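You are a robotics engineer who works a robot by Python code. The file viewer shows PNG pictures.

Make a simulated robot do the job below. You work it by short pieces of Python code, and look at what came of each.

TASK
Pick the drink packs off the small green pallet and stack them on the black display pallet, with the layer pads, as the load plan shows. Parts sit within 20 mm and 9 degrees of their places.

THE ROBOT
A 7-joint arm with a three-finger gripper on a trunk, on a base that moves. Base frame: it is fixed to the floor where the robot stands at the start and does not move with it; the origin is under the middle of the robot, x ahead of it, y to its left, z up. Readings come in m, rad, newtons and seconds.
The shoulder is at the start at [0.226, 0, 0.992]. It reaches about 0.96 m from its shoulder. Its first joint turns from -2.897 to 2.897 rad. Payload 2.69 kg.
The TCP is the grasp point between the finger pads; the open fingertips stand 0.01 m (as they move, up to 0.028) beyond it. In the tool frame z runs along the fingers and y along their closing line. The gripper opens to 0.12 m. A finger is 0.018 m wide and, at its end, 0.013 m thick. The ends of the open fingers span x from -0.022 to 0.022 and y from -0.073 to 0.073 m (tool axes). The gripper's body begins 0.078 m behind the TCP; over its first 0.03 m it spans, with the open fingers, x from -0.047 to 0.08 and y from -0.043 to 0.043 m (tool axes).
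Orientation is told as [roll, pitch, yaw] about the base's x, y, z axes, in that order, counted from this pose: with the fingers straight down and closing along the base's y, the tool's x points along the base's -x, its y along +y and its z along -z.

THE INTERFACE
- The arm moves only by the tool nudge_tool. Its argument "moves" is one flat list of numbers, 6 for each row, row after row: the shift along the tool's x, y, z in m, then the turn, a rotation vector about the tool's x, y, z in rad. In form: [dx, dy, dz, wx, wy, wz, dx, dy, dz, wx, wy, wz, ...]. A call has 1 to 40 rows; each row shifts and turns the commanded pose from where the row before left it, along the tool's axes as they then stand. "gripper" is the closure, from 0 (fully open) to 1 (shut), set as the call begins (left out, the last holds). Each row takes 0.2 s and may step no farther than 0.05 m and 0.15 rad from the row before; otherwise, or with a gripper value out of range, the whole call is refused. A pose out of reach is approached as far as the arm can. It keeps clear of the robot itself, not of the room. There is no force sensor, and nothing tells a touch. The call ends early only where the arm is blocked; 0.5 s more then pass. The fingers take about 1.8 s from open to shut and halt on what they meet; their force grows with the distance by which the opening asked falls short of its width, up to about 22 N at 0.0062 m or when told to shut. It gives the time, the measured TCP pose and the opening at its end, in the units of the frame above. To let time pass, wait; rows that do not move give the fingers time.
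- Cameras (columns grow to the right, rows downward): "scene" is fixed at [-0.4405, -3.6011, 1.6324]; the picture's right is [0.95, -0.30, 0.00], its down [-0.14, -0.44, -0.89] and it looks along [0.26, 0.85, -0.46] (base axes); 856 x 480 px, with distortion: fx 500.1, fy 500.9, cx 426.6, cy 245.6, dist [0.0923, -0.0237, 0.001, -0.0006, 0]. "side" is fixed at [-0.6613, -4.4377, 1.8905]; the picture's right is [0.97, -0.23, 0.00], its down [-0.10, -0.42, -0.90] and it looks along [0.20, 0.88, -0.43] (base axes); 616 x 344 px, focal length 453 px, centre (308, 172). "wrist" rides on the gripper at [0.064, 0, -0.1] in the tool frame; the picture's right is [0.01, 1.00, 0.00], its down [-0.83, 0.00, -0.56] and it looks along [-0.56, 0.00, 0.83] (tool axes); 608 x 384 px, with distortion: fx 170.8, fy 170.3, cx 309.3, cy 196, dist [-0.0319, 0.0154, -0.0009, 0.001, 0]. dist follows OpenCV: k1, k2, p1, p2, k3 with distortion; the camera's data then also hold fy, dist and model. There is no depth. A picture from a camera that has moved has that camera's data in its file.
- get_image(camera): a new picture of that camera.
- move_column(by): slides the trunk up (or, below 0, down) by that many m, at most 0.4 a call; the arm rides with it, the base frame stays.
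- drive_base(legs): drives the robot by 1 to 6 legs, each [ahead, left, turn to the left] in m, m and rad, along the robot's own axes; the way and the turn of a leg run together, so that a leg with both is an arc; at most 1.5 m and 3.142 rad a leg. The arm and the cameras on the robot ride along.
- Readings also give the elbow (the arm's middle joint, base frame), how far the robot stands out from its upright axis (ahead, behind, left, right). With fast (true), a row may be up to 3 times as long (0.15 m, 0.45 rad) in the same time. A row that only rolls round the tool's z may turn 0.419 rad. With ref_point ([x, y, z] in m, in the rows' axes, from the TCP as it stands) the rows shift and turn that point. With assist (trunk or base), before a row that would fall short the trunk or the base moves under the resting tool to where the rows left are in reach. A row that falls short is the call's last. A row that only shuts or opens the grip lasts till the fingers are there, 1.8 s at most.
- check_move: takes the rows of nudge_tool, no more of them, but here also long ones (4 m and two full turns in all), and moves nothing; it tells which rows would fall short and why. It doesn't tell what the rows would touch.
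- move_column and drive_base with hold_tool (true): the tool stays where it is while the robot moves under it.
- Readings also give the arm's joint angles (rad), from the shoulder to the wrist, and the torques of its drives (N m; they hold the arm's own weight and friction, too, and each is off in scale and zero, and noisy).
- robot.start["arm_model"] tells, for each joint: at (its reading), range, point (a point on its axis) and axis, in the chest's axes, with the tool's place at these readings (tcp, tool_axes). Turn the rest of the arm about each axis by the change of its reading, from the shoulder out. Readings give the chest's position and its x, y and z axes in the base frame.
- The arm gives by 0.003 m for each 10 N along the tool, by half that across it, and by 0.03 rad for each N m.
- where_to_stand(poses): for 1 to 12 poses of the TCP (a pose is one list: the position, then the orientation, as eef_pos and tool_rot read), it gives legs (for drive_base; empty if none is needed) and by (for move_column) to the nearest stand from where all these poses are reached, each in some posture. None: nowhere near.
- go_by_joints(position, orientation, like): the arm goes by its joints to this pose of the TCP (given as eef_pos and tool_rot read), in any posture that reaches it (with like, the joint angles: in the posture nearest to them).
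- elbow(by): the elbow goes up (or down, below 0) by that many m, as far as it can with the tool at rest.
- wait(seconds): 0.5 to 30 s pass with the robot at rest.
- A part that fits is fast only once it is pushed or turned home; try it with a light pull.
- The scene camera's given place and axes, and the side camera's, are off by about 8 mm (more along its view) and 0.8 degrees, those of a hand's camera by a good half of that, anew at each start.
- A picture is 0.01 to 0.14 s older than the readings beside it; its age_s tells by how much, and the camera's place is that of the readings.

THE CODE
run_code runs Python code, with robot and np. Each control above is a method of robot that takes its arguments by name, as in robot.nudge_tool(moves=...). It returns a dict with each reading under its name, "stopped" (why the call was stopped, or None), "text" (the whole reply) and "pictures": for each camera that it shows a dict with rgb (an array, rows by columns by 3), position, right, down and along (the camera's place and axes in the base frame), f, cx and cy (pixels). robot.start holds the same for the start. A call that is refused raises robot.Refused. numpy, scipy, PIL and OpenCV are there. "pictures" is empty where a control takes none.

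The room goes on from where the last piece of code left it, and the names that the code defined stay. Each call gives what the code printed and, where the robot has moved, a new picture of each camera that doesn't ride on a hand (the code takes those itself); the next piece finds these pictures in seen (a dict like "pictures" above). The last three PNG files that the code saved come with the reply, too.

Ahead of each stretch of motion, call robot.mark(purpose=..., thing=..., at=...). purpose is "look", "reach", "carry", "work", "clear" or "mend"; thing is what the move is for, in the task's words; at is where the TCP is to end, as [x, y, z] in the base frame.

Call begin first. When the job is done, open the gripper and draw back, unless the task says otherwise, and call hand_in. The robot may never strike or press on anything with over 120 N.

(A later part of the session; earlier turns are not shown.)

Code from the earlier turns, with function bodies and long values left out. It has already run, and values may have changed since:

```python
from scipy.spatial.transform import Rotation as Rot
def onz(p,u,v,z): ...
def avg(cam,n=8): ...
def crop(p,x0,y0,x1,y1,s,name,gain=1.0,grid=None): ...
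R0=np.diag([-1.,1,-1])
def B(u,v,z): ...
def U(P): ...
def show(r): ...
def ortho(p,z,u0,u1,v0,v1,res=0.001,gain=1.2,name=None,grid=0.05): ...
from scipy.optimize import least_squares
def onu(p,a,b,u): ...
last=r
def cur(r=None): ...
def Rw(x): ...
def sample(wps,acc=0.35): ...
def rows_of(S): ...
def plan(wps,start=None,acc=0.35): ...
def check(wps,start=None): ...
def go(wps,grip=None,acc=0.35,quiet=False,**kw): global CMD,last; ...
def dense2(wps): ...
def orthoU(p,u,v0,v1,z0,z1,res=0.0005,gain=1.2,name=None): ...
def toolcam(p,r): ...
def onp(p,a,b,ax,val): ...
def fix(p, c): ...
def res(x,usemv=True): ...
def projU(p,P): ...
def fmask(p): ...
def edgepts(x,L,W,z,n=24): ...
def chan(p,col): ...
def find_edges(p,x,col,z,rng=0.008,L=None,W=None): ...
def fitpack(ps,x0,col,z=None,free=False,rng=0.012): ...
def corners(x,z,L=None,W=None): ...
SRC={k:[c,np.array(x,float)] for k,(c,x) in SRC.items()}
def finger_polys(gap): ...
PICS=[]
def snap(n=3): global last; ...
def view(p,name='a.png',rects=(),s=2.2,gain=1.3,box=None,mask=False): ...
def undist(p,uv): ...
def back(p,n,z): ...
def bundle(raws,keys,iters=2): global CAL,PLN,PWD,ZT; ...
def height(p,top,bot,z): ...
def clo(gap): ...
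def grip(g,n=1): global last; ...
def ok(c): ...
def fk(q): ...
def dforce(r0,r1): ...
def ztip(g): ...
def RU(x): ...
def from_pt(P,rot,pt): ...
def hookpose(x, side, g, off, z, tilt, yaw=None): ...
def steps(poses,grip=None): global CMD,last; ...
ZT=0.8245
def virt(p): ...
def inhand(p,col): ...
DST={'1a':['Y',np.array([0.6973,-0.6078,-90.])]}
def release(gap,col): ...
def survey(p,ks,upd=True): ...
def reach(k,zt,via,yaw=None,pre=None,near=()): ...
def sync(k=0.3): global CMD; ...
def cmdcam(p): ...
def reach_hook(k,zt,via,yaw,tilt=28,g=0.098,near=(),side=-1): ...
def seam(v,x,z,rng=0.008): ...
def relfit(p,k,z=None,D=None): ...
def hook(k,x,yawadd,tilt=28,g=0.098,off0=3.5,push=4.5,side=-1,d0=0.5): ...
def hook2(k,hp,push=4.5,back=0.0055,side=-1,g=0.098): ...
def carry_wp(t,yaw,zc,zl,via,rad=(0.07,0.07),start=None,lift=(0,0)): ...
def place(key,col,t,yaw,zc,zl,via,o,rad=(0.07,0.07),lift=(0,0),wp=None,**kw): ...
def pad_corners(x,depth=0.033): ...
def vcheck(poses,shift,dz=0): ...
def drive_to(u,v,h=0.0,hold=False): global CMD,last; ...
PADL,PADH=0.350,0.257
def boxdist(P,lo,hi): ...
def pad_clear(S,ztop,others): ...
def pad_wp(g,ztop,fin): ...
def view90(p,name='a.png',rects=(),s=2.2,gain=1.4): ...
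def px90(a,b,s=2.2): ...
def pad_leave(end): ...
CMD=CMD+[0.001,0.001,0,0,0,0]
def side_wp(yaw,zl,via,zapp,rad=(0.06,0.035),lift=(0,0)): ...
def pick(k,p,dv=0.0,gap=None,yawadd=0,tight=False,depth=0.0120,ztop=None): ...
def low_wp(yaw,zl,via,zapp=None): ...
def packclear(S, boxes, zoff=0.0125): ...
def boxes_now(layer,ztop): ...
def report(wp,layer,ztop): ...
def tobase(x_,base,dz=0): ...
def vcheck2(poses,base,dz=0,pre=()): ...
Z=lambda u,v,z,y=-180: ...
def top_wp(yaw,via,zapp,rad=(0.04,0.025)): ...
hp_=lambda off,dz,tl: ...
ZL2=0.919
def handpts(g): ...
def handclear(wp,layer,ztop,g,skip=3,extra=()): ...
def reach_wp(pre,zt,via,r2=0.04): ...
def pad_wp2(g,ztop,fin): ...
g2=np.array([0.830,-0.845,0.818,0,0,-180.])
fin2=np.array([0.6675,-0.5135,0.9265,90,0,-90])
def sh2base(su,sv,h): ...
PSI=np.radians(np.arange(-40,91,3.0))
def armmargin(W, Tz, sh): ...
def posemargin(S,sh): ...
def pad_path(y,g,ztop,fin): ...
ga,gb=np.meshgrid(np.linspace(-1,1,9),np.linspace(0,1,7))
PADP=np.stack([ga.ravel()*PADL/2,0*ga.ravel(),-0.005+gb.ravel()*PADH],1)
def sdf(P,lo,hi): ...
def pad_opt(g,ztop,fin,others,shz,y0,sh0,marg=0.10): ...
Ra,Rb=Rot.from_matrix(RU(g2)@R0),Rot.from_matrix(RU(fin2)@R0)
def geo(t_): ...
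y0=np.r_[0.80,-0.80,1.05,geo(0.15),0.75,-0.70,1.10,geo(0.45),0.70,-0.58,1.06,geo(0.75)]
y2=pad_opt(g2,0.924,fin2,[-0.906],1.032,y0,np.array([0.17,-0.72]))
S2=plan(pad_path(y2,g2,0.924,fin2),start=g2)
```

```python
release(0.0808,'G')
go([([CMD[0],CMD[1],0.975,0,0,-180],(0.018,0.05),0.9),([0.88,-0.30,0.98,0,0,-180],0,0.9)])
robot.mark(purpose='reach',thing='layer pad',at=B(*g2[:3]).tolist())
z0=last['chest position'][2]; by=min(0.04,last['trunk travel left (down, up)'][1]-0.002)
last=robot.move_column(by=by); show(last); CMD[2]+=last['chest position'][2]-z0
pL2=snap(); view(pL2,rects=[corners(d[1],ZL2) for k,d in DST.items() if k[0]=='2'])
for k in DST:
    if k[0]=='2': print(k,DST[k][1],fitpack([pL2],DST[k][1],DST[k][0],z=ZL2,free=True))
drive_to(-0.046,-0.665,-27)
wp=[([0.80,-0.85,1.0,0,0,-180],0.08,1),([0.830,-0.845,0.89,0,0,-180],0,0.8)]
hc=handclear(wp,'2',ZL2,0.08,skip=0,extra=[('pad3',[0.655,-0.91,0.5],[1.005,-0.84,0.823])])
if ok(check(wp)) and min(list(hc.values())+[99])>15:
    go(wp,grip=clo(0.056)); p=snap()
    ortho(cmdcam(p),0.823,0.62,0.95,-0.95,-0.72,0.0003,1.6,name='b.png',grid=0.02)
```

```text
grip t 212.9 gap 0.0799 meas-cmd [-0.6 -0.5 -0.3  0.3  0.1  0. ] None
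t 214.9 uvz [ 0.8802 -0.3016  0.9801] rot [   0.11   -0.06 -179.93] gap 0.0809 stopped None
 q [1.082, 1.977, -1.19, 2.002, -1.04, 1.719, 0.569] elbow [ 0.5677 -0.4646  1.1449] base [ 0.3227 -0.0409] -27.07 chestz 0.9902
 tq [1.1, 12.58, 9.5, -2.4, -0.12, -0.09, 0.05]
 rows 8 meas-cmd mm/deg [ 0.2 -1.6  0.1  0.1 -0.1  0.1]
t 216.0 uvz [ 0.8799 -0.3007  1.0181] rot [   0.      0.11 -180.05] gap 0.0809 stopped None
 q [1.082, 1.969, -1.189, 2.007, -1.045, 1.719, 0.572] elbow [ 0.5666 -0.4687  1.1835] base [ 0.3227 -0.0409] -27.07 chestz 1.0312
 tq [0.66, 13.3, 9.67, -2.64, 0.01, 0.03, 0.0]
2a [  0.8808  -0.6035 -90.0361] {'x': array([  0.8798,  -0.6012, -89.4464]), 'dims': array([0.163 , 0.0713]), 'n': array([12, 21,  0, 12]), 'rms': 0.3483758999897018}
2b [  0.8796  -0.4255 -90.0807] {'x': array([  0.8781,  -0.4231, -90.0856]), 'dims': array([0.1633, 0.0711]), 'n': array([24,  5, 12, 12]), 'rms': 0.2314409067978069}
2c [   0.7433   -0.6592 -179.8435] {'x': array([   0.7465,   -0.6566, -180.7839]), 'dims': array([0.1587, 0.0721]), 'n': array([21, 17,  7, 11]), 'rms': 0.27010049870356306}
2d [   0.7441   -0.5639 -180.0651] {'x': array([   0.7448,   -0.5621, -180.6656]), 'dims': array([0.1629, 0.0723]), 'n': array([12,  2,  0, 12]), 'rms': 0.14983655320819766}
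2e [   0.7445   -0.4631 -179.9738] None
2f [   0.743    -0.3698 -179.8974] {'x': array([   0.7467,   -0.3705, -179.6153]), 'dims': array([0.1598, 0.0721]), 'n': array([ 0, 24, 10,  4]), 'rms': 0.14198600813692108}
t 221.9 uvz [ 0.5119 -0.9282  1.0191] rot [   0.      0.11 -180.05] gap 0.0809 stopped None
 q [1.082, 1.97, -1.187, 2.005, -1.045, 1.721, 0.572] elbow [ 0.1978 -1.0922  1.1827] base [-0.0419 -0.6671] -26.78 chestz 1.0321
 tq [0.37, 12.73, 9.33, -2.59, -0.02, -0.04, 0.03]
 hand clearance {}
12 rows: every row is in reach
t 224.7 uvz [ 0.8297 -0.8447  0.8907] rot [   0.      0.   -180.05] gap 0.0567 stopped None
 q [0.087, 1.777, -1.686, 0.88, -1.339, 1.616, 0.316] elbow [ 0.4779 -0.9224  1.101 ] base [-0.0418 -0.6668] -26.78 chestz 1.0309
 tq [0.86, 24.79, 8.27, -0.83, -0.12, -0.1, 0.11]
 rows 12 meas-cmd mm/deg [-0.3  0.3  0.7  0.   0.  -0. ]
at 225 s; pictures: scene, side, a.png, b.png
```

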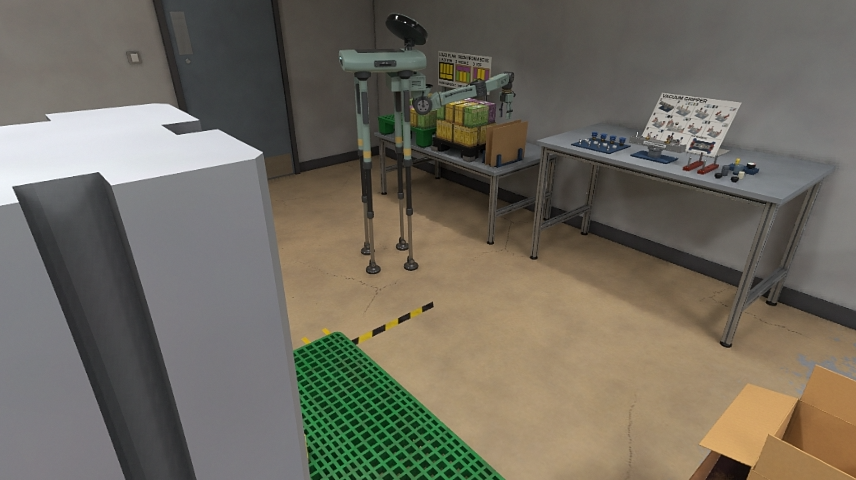

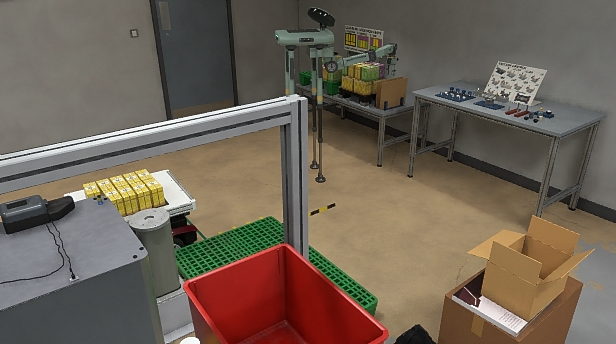

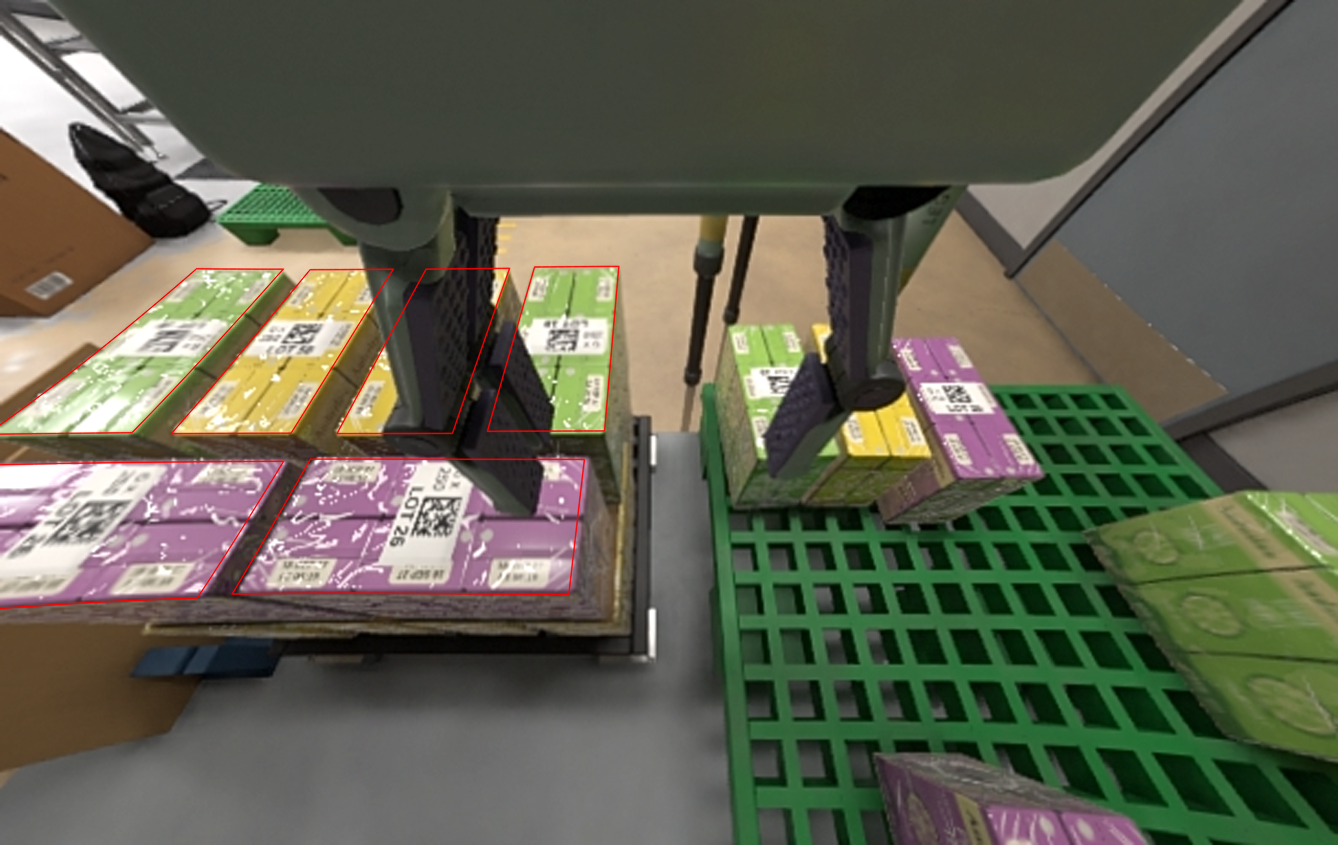

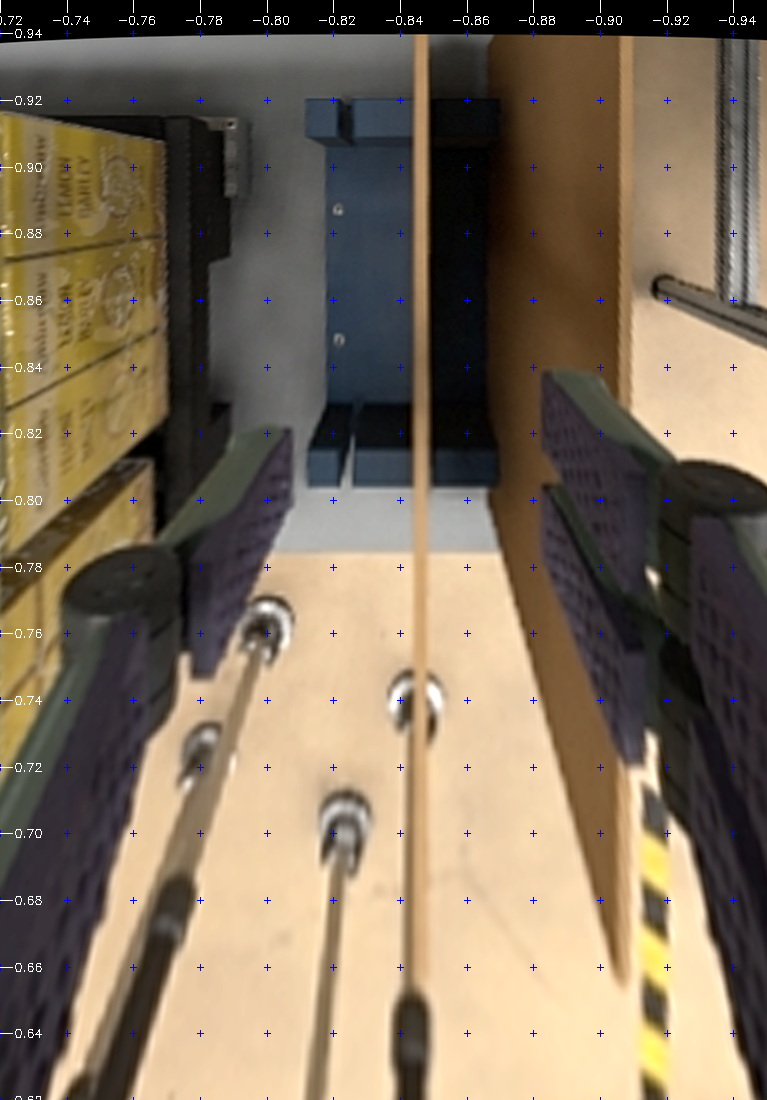

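```python
g2=np.array([0.830,-0.846,0.8175,0,0,-180.05])
go([(g2+[0,0,0.05,0,0,0],0.01,0.4),(g2,0,0.5)],grip=clo(0.024))
grip(1.0); zg=cur().copy(); print(zg)
wp=pad_path(y2,CMD,0.924,fin2); c=check(wp+[(fin2,0,0.3),(fin2+[-0.05,0,0,0,0,0],0,0.5)])
if ok(c) and 0.002<last['finger_gap']<0.006:
    robot.mark(purpose='carry',thing='layer pad',at=B(*fin2[:3]).tolist())
    go(wp,acc=0.3); p=snap()
    view90(p,rects=[corners(DST['2d'][1],ZL2+0.003)])
    Sn=avg('scene',4); crop(Sn,400,75,540,170,9,'c.png',1.4,10)
```

```text
t 226.1 uvz [ 0.8295 -0.8438  0.818 ] rot [   0.      0.   -180.05] gap 0.0249 stopped None
 q [0.106, 1.686, -1.73, 0.934, -1.384, 1.513, 0.344] elbow [ 0.4808 -0.9297  1.0681] base [-0.0417 -0.6667] -26.78 chestz 1.0308
 tq [1.12, 24.74, 8.38, -0.72, -0.06, -0.11, 0.09]
 rows 5 meas-cmd mm/deg [-0.5  2.2  0.5  0.   0.   0. ]
 grip t 227.1 gap 0.004 meas-cmd [-0.2  1.  -0.5  0.4 -0.1  0.1] None
[   0.8298   -0.845     0.817     0.4011   -0.1146 -179.9331]
27 rows: every row is in reach
t 232.2 uvz [ 0.6657 -0.5139  0.9528] rot [ 89.73  -0.17 -90.04] gap 0.004 stopped None
 q [-0.278, 1.993, -2.059, 2.231, -2.857, 1.84, 0.654] elbow [ 0.4955 -0.8     1.1654] base [-0.0418 -0.6668] -26.78 chestz 1.0324
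 tq [1.0, 16.06, 8.79, -0.99, -1.13, 0.7, 0.03]
 rows 23 meas-cmd mm/deg [-1.8 -0.4 -1.2 -0.3 -0.2 -0. ]
at 232 s; pictures: scene, side, a.png, c.png
```

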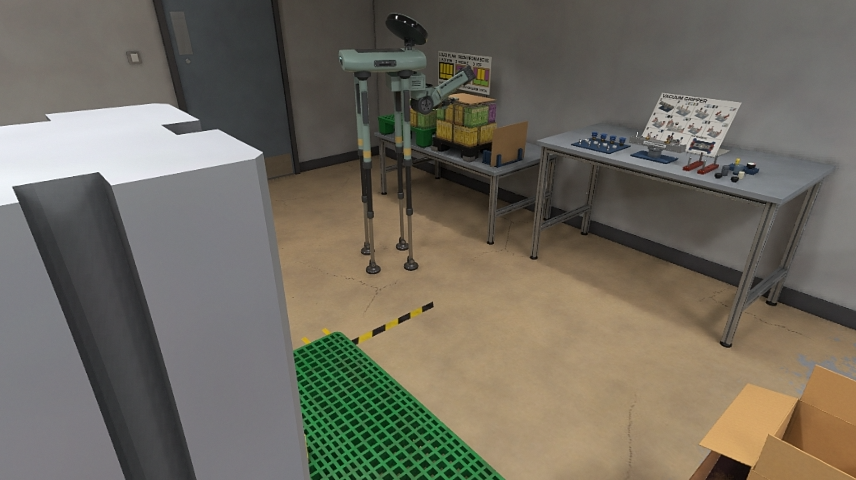

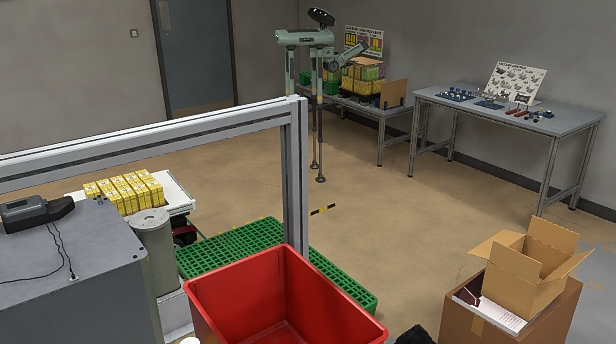

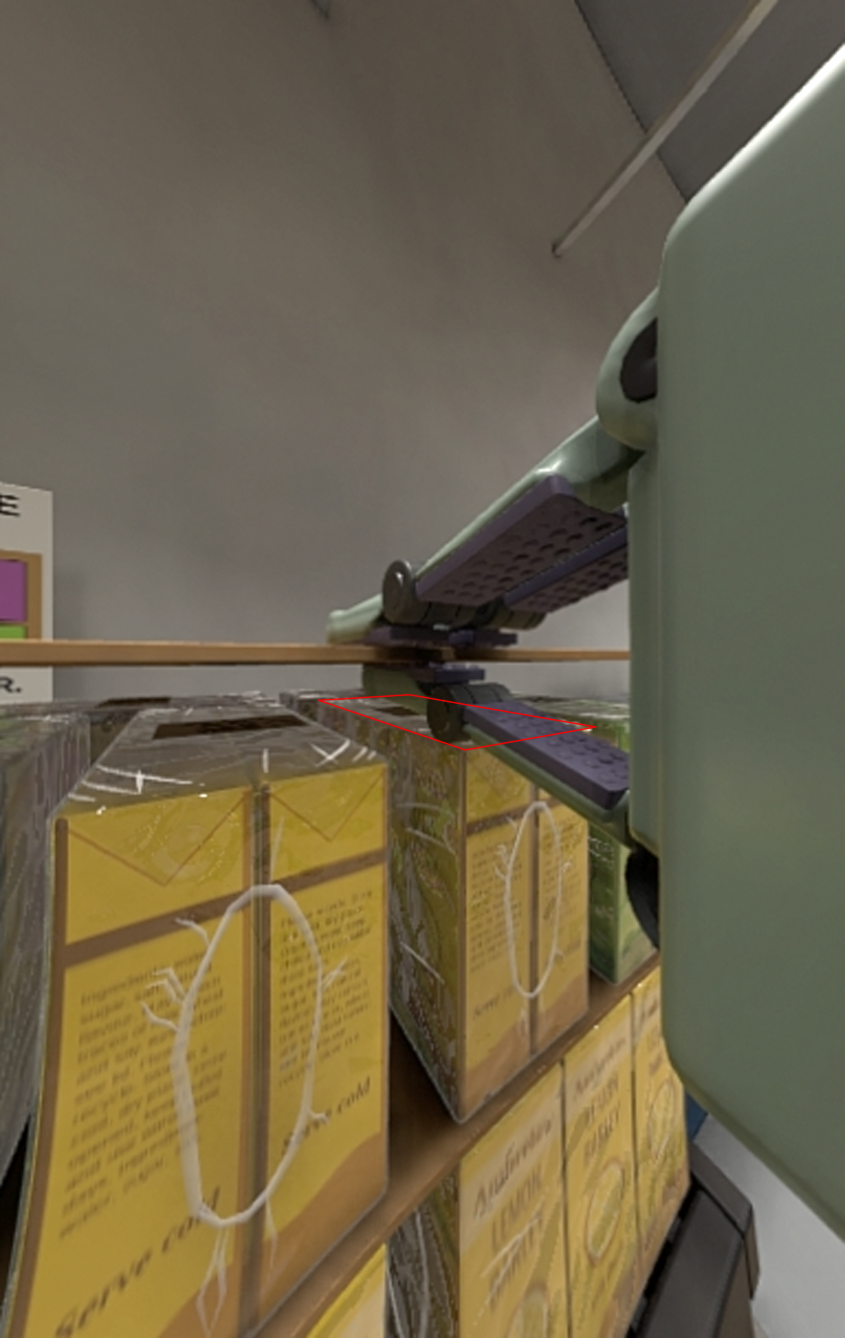

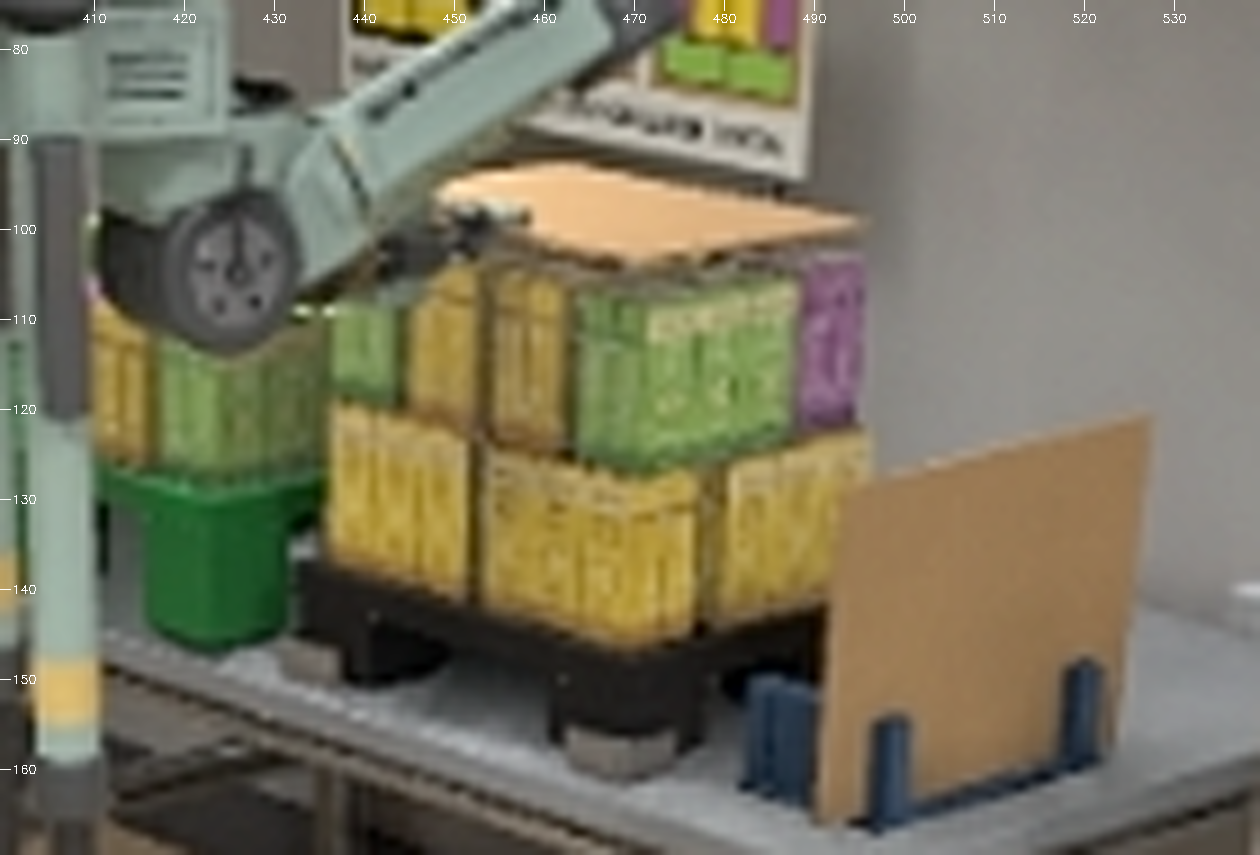

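```python
e=[onu(p,*px90(*ab),0.6625)[1:] for ab in[(388,763),(387,1190),(467,750),(462,1122)]]; print(e)
vg=np.mean([x_[0] for x_ in e]); dv=vg-cur()[1]; print('gap centre',vg,dv)
r0=last
if abs(dv)<0.004:
    f1=np.array([CMD[0]+0.0005,CMD[1]+dv,0.9245,90,0,-90])
    go([(f1+[0,0,0.018,0,0,0],0.004,0.3),(f1,0,0.25)]); print(dforce(r0,last))
    p=snap(); view90(p)
```

```text
[array([-0.4998,  0.9219]), array([-0.5,  0.8]), array([-0.5286,  0.9217]), array([-0.5272,  0.7991])]
gap centre -0.5139022886470048 -2.7959208107164457e-05
t 233.3 uvz [ 0.6705 -0.5129  0.9254] rot [ 90.13   0.   -89.98] gap 0.004 stopped None
 q [-0.346, 1.995, -2.169, 2.203, -2.862, 1.843, 0.749] elbow [ 0.4988 -0.7794  1.1609] base [-0.0418 -0.6668] -26.78 chestz 1.0308
 tq [0.27, 14.25, 6.28, -0.6, -0.59, 0.43, 0.15]
 rows 4 meas-cmd mm/deg [2.5 0.7 0.9 0.1 0.  0. ]
[-1.237  -2.0044  5.5269]
at 233 s; pictures: scene, side, a.png
```

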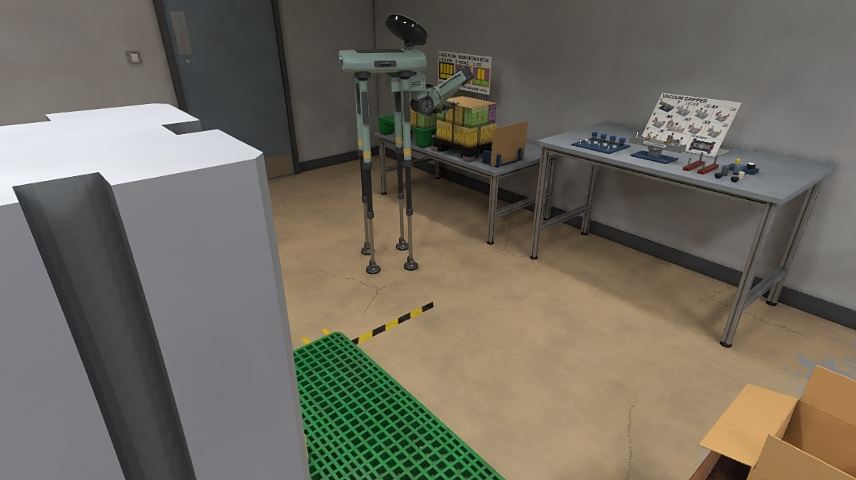

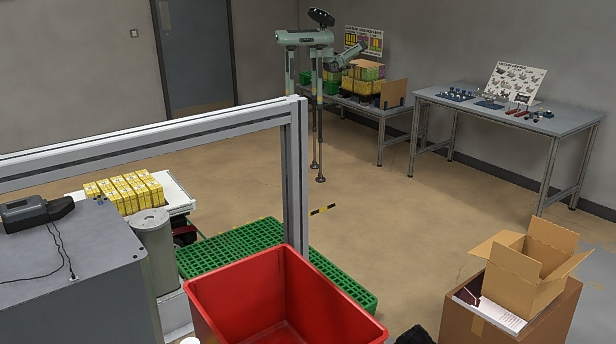

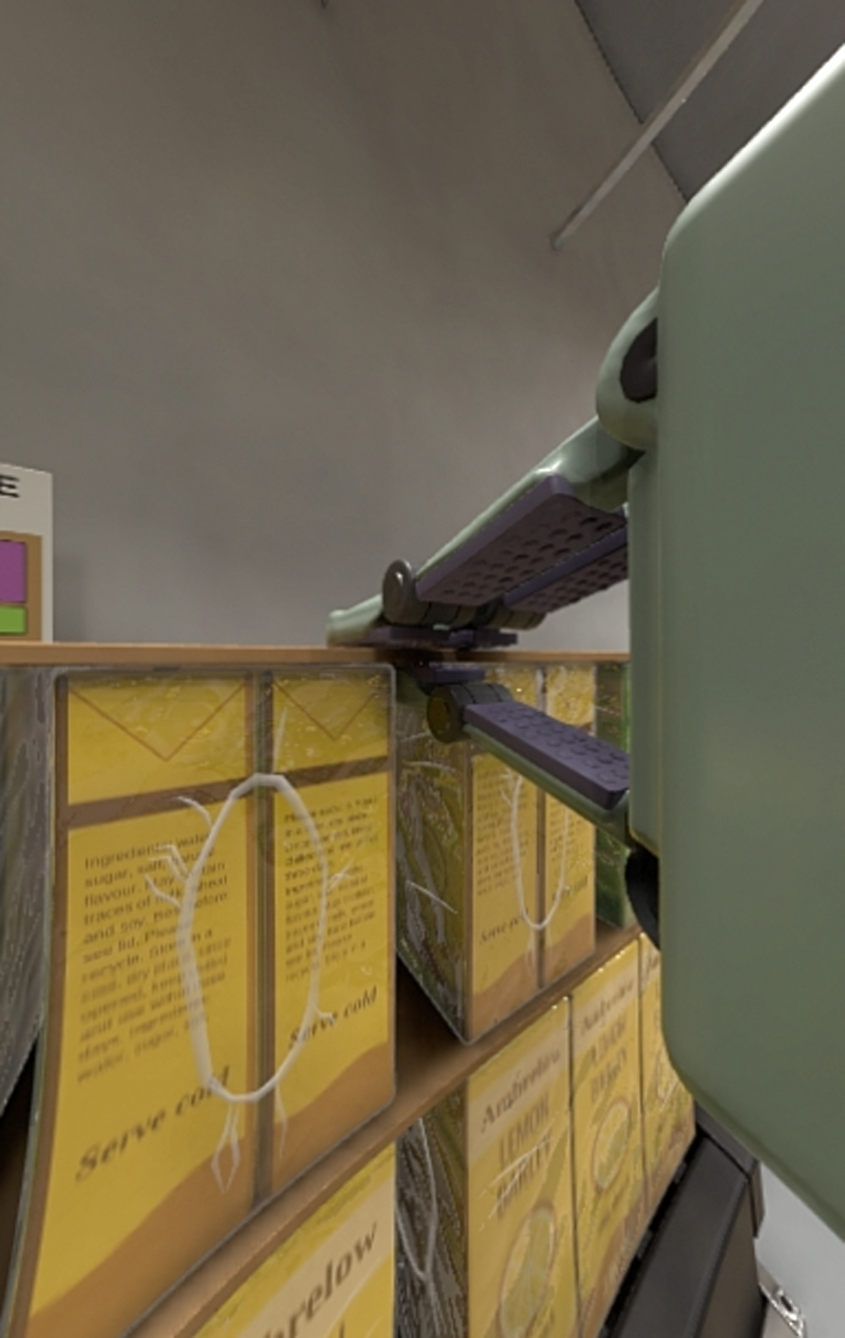

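```python
def pad_leave2(end,z):
    s=CMD.copy(); s[2]=z
    return [(s+[-0.047,0,0,0,0,0],0.004,0.4),([s[0]-0.062,s[1]+0.01,s[2]+0.045,78,8,-98],0.03,0.9),([0.59,-0.46,s[2]+0.075,40,20,-140],0.04,1),(end,0,1)]
wl=pad_leave2([0.60,-0.415,0.99,0,0,-180],0.9245); c=check(wl)
S=plan(wl); L=handpts(0.026); print([int(1000*boxdist(s_[:3]+L@RU(s_).T,[0.658,-0.70,0.6],[0.925,-0.328,0.928]).min()) for s_ in S])
ZP3=1.040; st1=(0.264,-0.047,-27)
pre=list(S[3::3])+[S[-1]]
vcheck2([Z(0.907,0.207,0.813),Z(0.907,0.207,1.0),Z(0.82,-0.2,1.075,-125),Z(0.698,-0.6065,1.075,-90),Z(0.698,-0.6065,1.036,-90),Z(0.698,-0.6065,1.11,-90),Z(0.78,-0.25,1.08,-45),Z(0.734,-0.01,0.92,0),[0.734,0.003,0.82,-33,0,0],Z(0.734,0,0.813,0),Z(0.734,0,1.0,0),Z(0.82,-0.1,1.06,-60),Z(0.86,-0.25,1.075,-130),Z(0.86,-0.42,1.075,-180),Z(0.8365,-0.654,1.075),Z(0.8365,-0.654,1.036),Z(0.8365,-0.654,1.10)],st1,0,pre)
vcheck2([Z(0.8,0.0,1.0,-90),Z(0.714,-0.095,0.92,0),[0.714,-0.082,0.82,-33,0,0],Z(0.714,-0.09,0.813,0),Z(0.714,-0.09,1.0,0),Z(0.82,-0.15,1.06,-60),Z(0.86,-0.25,1.075,-130),Z(0.86,-0.42,1.075,-180),Z(0.8365,-0.559,1.075),Z(0.8365,-0.559,1.036),Z(0.8365,-0.559,1.10),Z(0.75,-0.22,1.05),Z(0.714,-0.183,0.813),Z(0.714,-0.183,1.06),Z(0.698,-0.4165,1.075,-90),Z(0.698,-0.4165,1.036,-90)],st1,0,pre)
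```

```text
20 rows: every row is in reach
[0, 0, 0, 7, 13, 22, 29, 36, 42, 48, 53, 56, 59, 61, 58, 56, 54, 51, 50, 49, 49]
(0.264, -0.047, -27) 0 24 every row is in reach
(0.264, -0.047, -27) 0 23 would fall short: row 11, 12, 20, 21 (row 11: joint 4 at its end (1 is at the shoulder); short by 0.005 m and 0.175 rad; another posture of the arm reaches the last pose; with assist the robot looks for a place from which the rows are in reach)
at 233 s; pictures: scene, side
```

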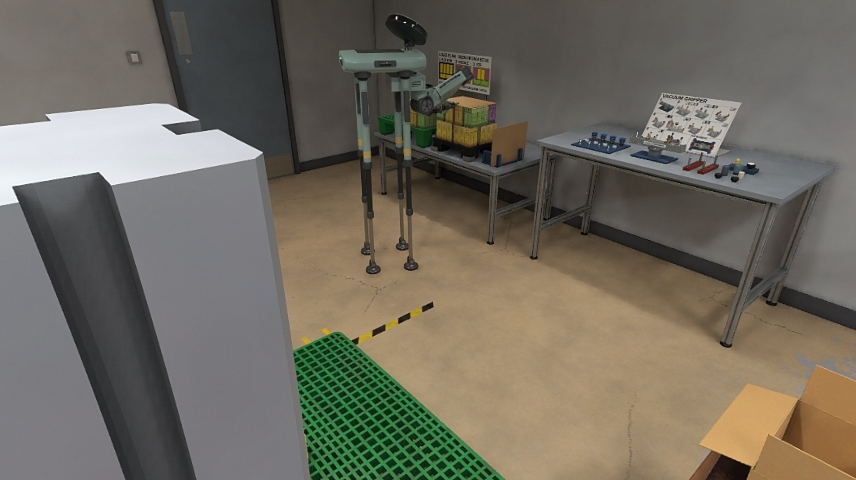

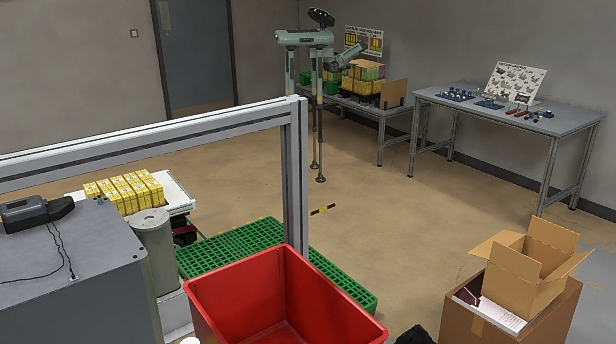

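```python
st1=(0.222,-0.077,-27)
wl=pad_leave2([0.61,-0.40,0.99,0,0,-180],0.9245); S=plan(wl); pre=list(S[3::3])+[S[-1]]
good=ok(check(wl))
for st in(st1,(0.235,-0.07,-27),(0.21,-0.07,-27)):
    good&=vcheck2([Z(0.907,0.207,0.813),Z(0.907,0.207,1.0),Z(0.82,-0.2,1.075,-125),Z(0.698,-0.6065,1.075,-90),Z(0.698,-0.6065,1.036,-90),Z(0.698,-0.6065,1.11,-90),Z(0.78,-0.25,1.08,-45),Z(0.734,-0.01,0.92,0),[0.734,0.003,0.82,-33,0,0],Z(0.734,0,0.813,0),Z(0.734,0,1.0,0),Z(0.82,-0.1,1.06,-60),Z(0.86,-0.25,1.075,-130),Z(0.86,-0.42,1.075,-180),Z(0.8365,-0.654,1.075),Z(0.8365,-0.654,1.036),Z(0.8365,-0.654,1.10)],st,0,pre)
    good&=vcheck2([Z(0.8,0.0,1.0,-90),Z(0.714,-0.095,0.92,0),[0.714,-0.082,0.82,-33,0,0],Z(0.714,-0.09,0.813,0),Z(0.714,-0.09,1.0,0),Z(0.82,-0.15,1.06,-60),Z(0.86,-0.25,1.075,-130),Z(0.86,-0.42,1.075,-180),Z(0.8365,-0.559,1.075),Z(0.8365,-0.559,1.036),Z(0.8365,-0.559,1.10),Z(0.75,-0.22,1.05),Z(0.714,-0.183,0.813),Z(0.714,-0.183,1.06),Z(0.698,-0.4165,1.075,-90),Z(0.698,-0.4165,1.036,-90)],st,0,pre)
if good:
    robot.mark(purpose='clear',thing='layer pad',at=B(0.61,-0.40,0.99).tolist())
    grip(clo(0.026)); go(wl)
    p=snap(); view(p,'b.png')
    robot.mark(purpose='reach',thing='green drink pack',at=B(0.907,0.207,0.813).tolist())
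    drive_to(*st1)
    SRC['b5'][1]=np.array([0.907,0.2075,-0.3])
    go([([0.907,0.2075,0.88,0,0,-180.3],0,0.8)],grip=clo(0.088))
    p=snap(); print(relfit(p,'b5'),relfit(p,'b5',0.8255)); view(p,rects=[corners(SRC['b5'][1],ZT)])
    Sn=avg('scene',4); crop(Sn,400,75,540,170,9,'c.png',1.4,10)
```

```text
20 rows: every row is in reach
(0.222, -0.077, -27) 0 24 every row is in reach
(0.222, -0.077, -27) 0 23 every row is in reach
(0.235, -0.07, -27) 0 24 every row is in reach
(0.235, -0.07, -27) 0 23 every row is in reach
(0.21, -0.07, -27) 0 24 every row is in reach
(0.21, -0.07, -27) 0 23 every row is in reach
 grip t 234.1 gap 0.0267 meas-cmd [ 1.   0.5 -1.2  0.2  0.1  0. ] None
t 238.5 uvz [ 0.6101 -0.3997  0.9898] rot [  -0.17   -0.17 -180.05] gap 0.0267 stopped None
 q [-0.466, 1.845, -1.398, 1.316, -1.34, 1.801, 1.365] elbow [ 0.5052 -0.7309  1.1363] base [-0.0417 -0.6667] -26.78 chestz 1.0312
 tq [0.77, 20.05, 10.38, -0.59, -0.03, -0.09, 0.08]
 rows 20 meas-cmd mm/deg [ 0.1  0.3 -0.2 -0.2 -0.2 -0. ]
t 244.1 uvz [0.8827 0.1973 0.9904] rot [  -0.11    0.06 -180.28] gap 0.0267 stopped None
 q [-0.466, 1.847, -1.398, 1.316, -1.34, 1.801, 1.363] elbow [ 0.7777 -0.1331  1.1352] base [ 0.2313 -0.0653] -27.24 chestz 1.0306
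 tq [0.7, 20.19, 10.13, -0.46, -0.04, -0.08, 0.1]
t 245.6 uvz [0.9086 0.2082 0.8785] rot [   0.     -0.06 -180.28] gap 0.0884 stopped None
 q [-0.482, 1.707, -1.522, 1.309, -1.45, 1.653, 1.33] elbow [ 0.7886 -0.1306  1.0809] base [ 0.2314 -0.0651] -27.24 chestz 1.0306
 tq [1.02, 20.5, 10.21, -0.07, -0.12, -0.05, 0.12]
 rows 6 meas-cmd mm/deg [ 1.6  0.7 -1.5  0.  -0.1  0. ]
[ 0.9062  0.2077 -0.1962  0.8256] [ 0.9061  0.2077 -0.2006  0.8255]
at 246 s; pictures: scene, side, b.png, a.png, c.png
```

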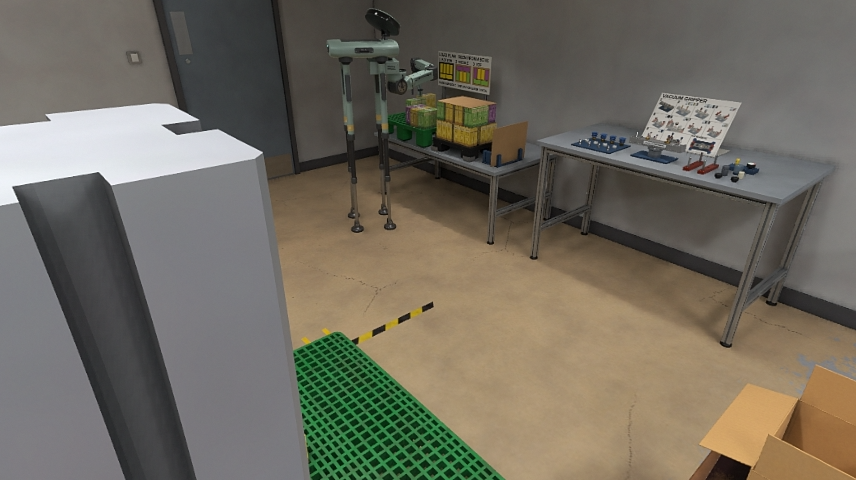

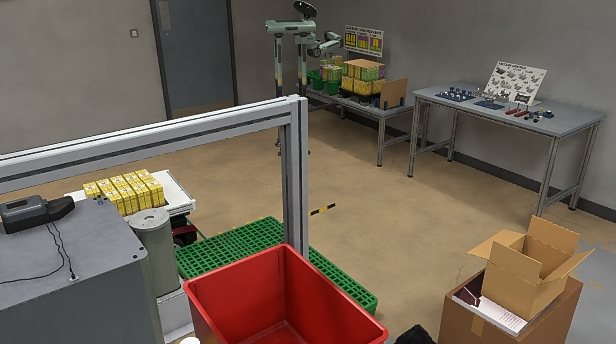

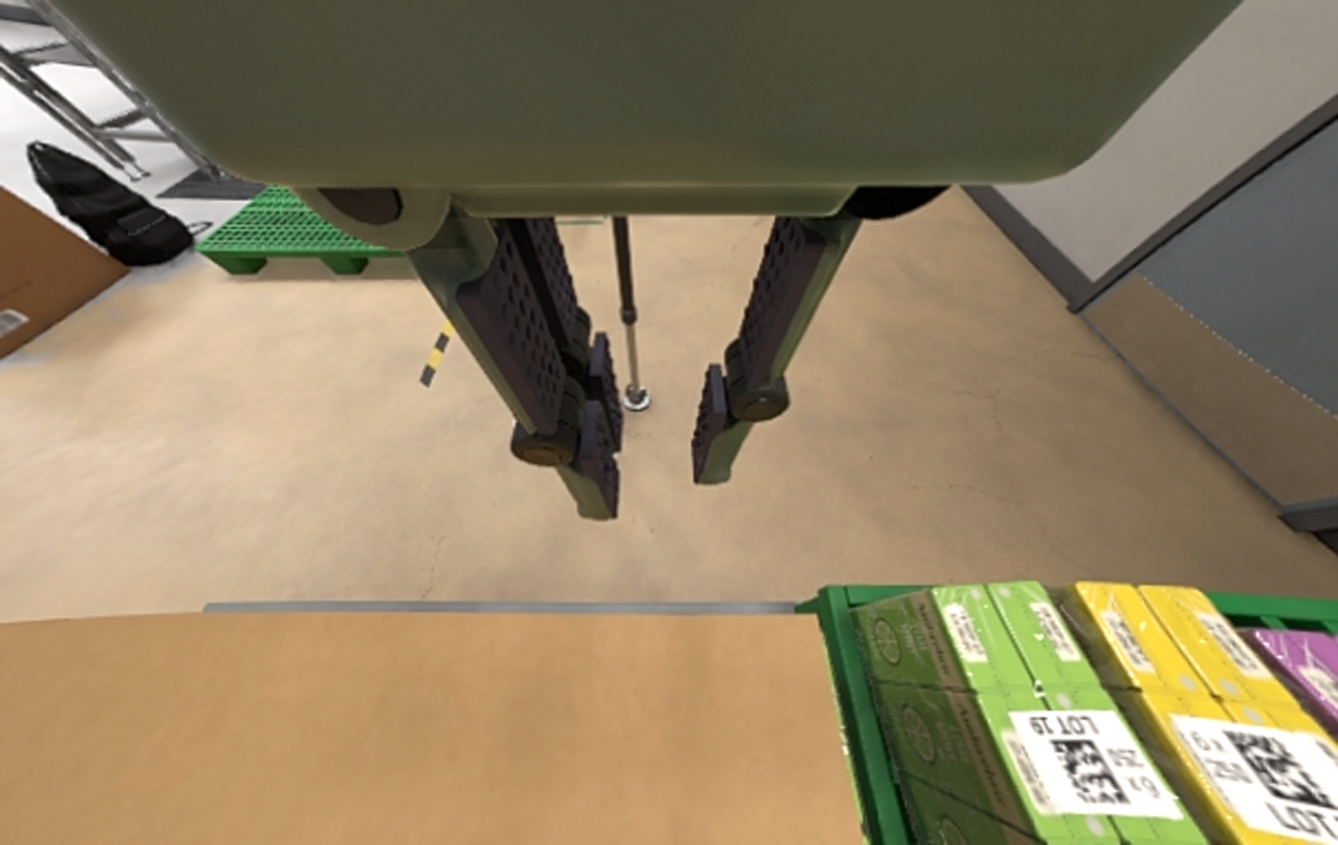

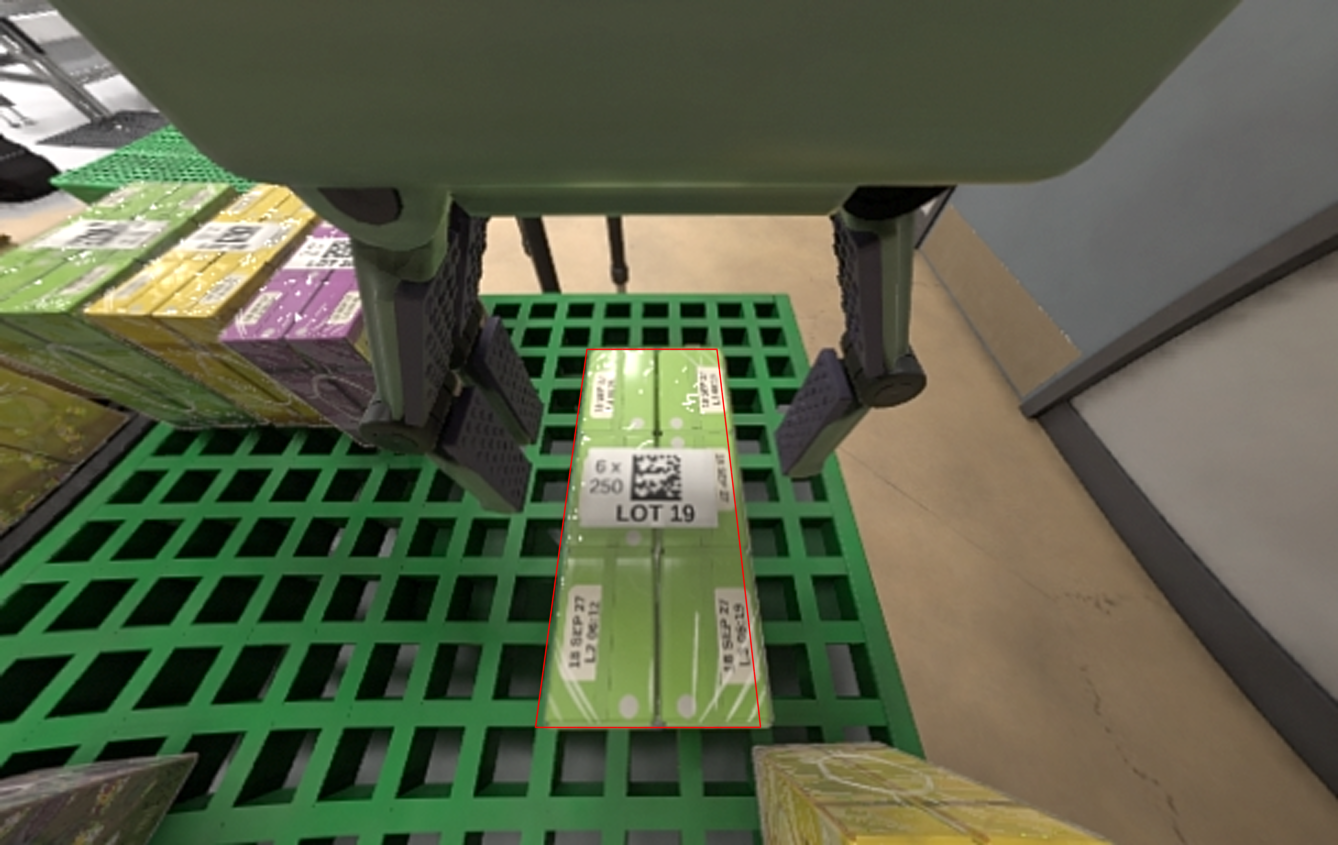

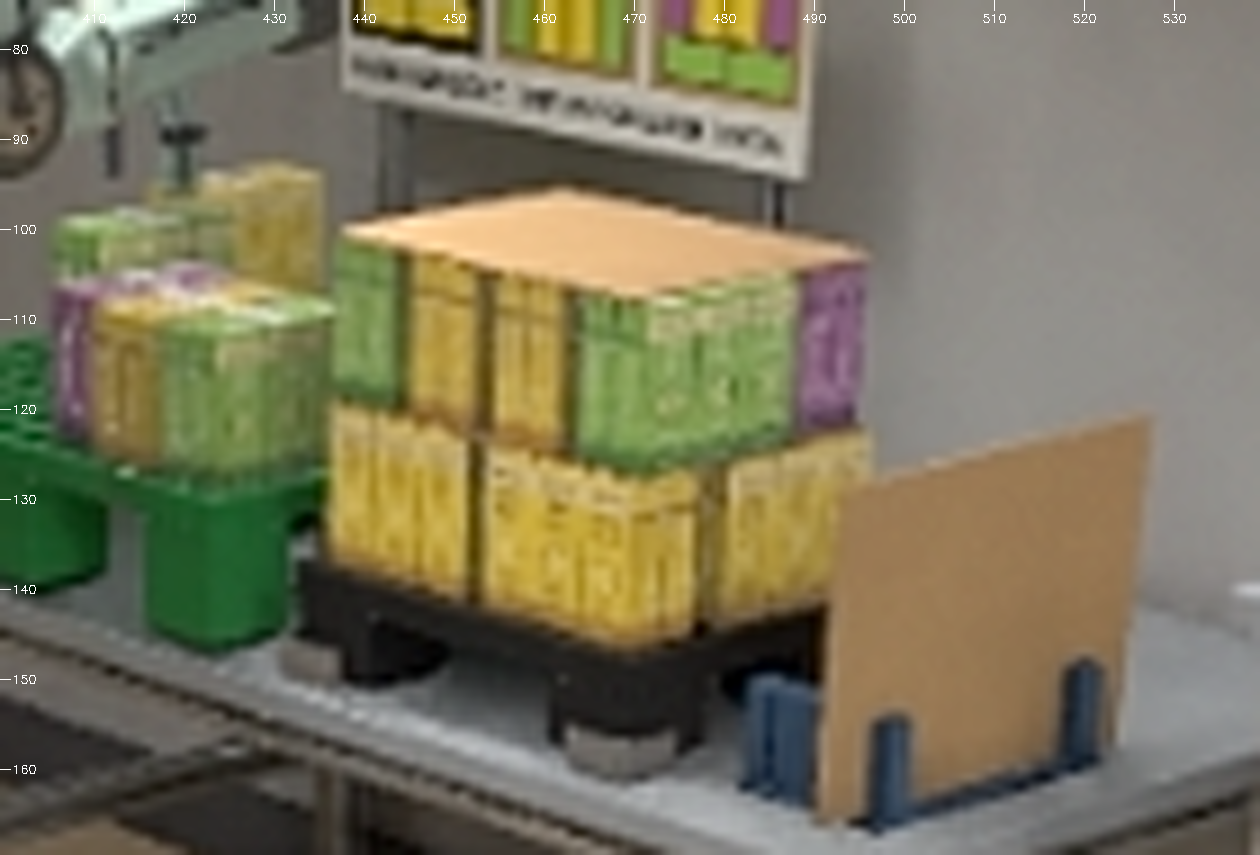

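```python
print('pad2 front-left corner',U(onz(PICS[-2],236,104.5,0.924)))
ZL3=1.0525
def report3(wp,start=None):
    S=plan(wp,start,acc=0.25); bx=boxes_now('3',ZL3); d=packclear(S,[b[1:] for b in bx])
    i=np.where(np.linalg.norm(S[:,:2]-S[-1,:2],axis=1)>0.01)[0][-1]
    ds=packclear(S[:i+1],[([0.658,-0.70,0.6],[0.925,-0.328,0.924])])[0]
    out={b[0]:int(x_) for b,x_ in zip(bx,d) if x_<60}; out['stack']=int(ds); print(out); return out
def end3(tt,zc,yaw,zapp=1.08): return [([tt[0],tt[1],zapp,0,0,yaw],(0.035,0.02),0.8),([tt[0],tt[1],zc+0.008,0,0,yaw],0,0.4),([tt[0],tt[1],zc-0.0035,0,0,yaw],0,0.15)]
o=pick('b5',p,yawadd=-180)
if o is not None and last['finger_gap']>0.07:
    t=[0.699,-0.6062]
    f=lambda tt,zc:[([CMD[0],CMD[1],0.97,0,0,CMD[5]],(0.08,0.1),0.8),([0.80,-0.17,1.085,0,0,-128],0.12,0.9)]+end3(tt,zc,-90)
    rp=report3(f(t,ZP3))
    if min(rp.values())>=15: p=place('3a','G',t,-90,ZP3-0.0005,1.07,[],o,wp=f)
```

```text
pad2 front-left corner [ 0.6584 -0.3355  0.924 ]
 rel [ 0.9062  0.2077 -0.1962  0.8256]
 rows 5 meas-cmd mm/deg [-0.3 -0.5 -0.2  0.  -0.1 -0.1]
 grip t 247.7 gap 0.0747 meas-cmd [ 0.3  1.7 -1.8 -0.2  0.1 -0.1] None
 inhand along,across,turn,top [-1.   0.2  0.2 11.6] [0.1637 0.0725] [17 21 12  8]
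{'a3': 58, 'c6': 22, 'stack': 34}
30 rows: every row is in reach
t 253.9 uvz [ 0.6985 -0.6076  1.0417] rot [  0.     0.23 -90.21] gap 0.0747 stopped None
 q [1.368, 1.909, -1.279, 1.522, -1.229, 1.862, -1.787] elbow [ 0.3732 -0.5049  1.1618] base [ 0.2314 -0.0651] -27.24 chestz 1.0328
 tq [0.32, 18.26, 11.23, -1.63, -0.02, 0.14, 0.0]
 rows 30 meas-cmd mm/deg [-0.5 -0.4  5.   0.   0.2 -0.2]
 inhand along,across,turn,top [-1.3 -0.1  0.3 11.2] [0.1629 0.0725] [14 17 10  0]
3a ['G', array([  0.6985,  -0.6064, -89.9526])] wanted [ 0.699  -0.6062] top 1.0529
at 254 s; pictures: scene, side, a.png
```

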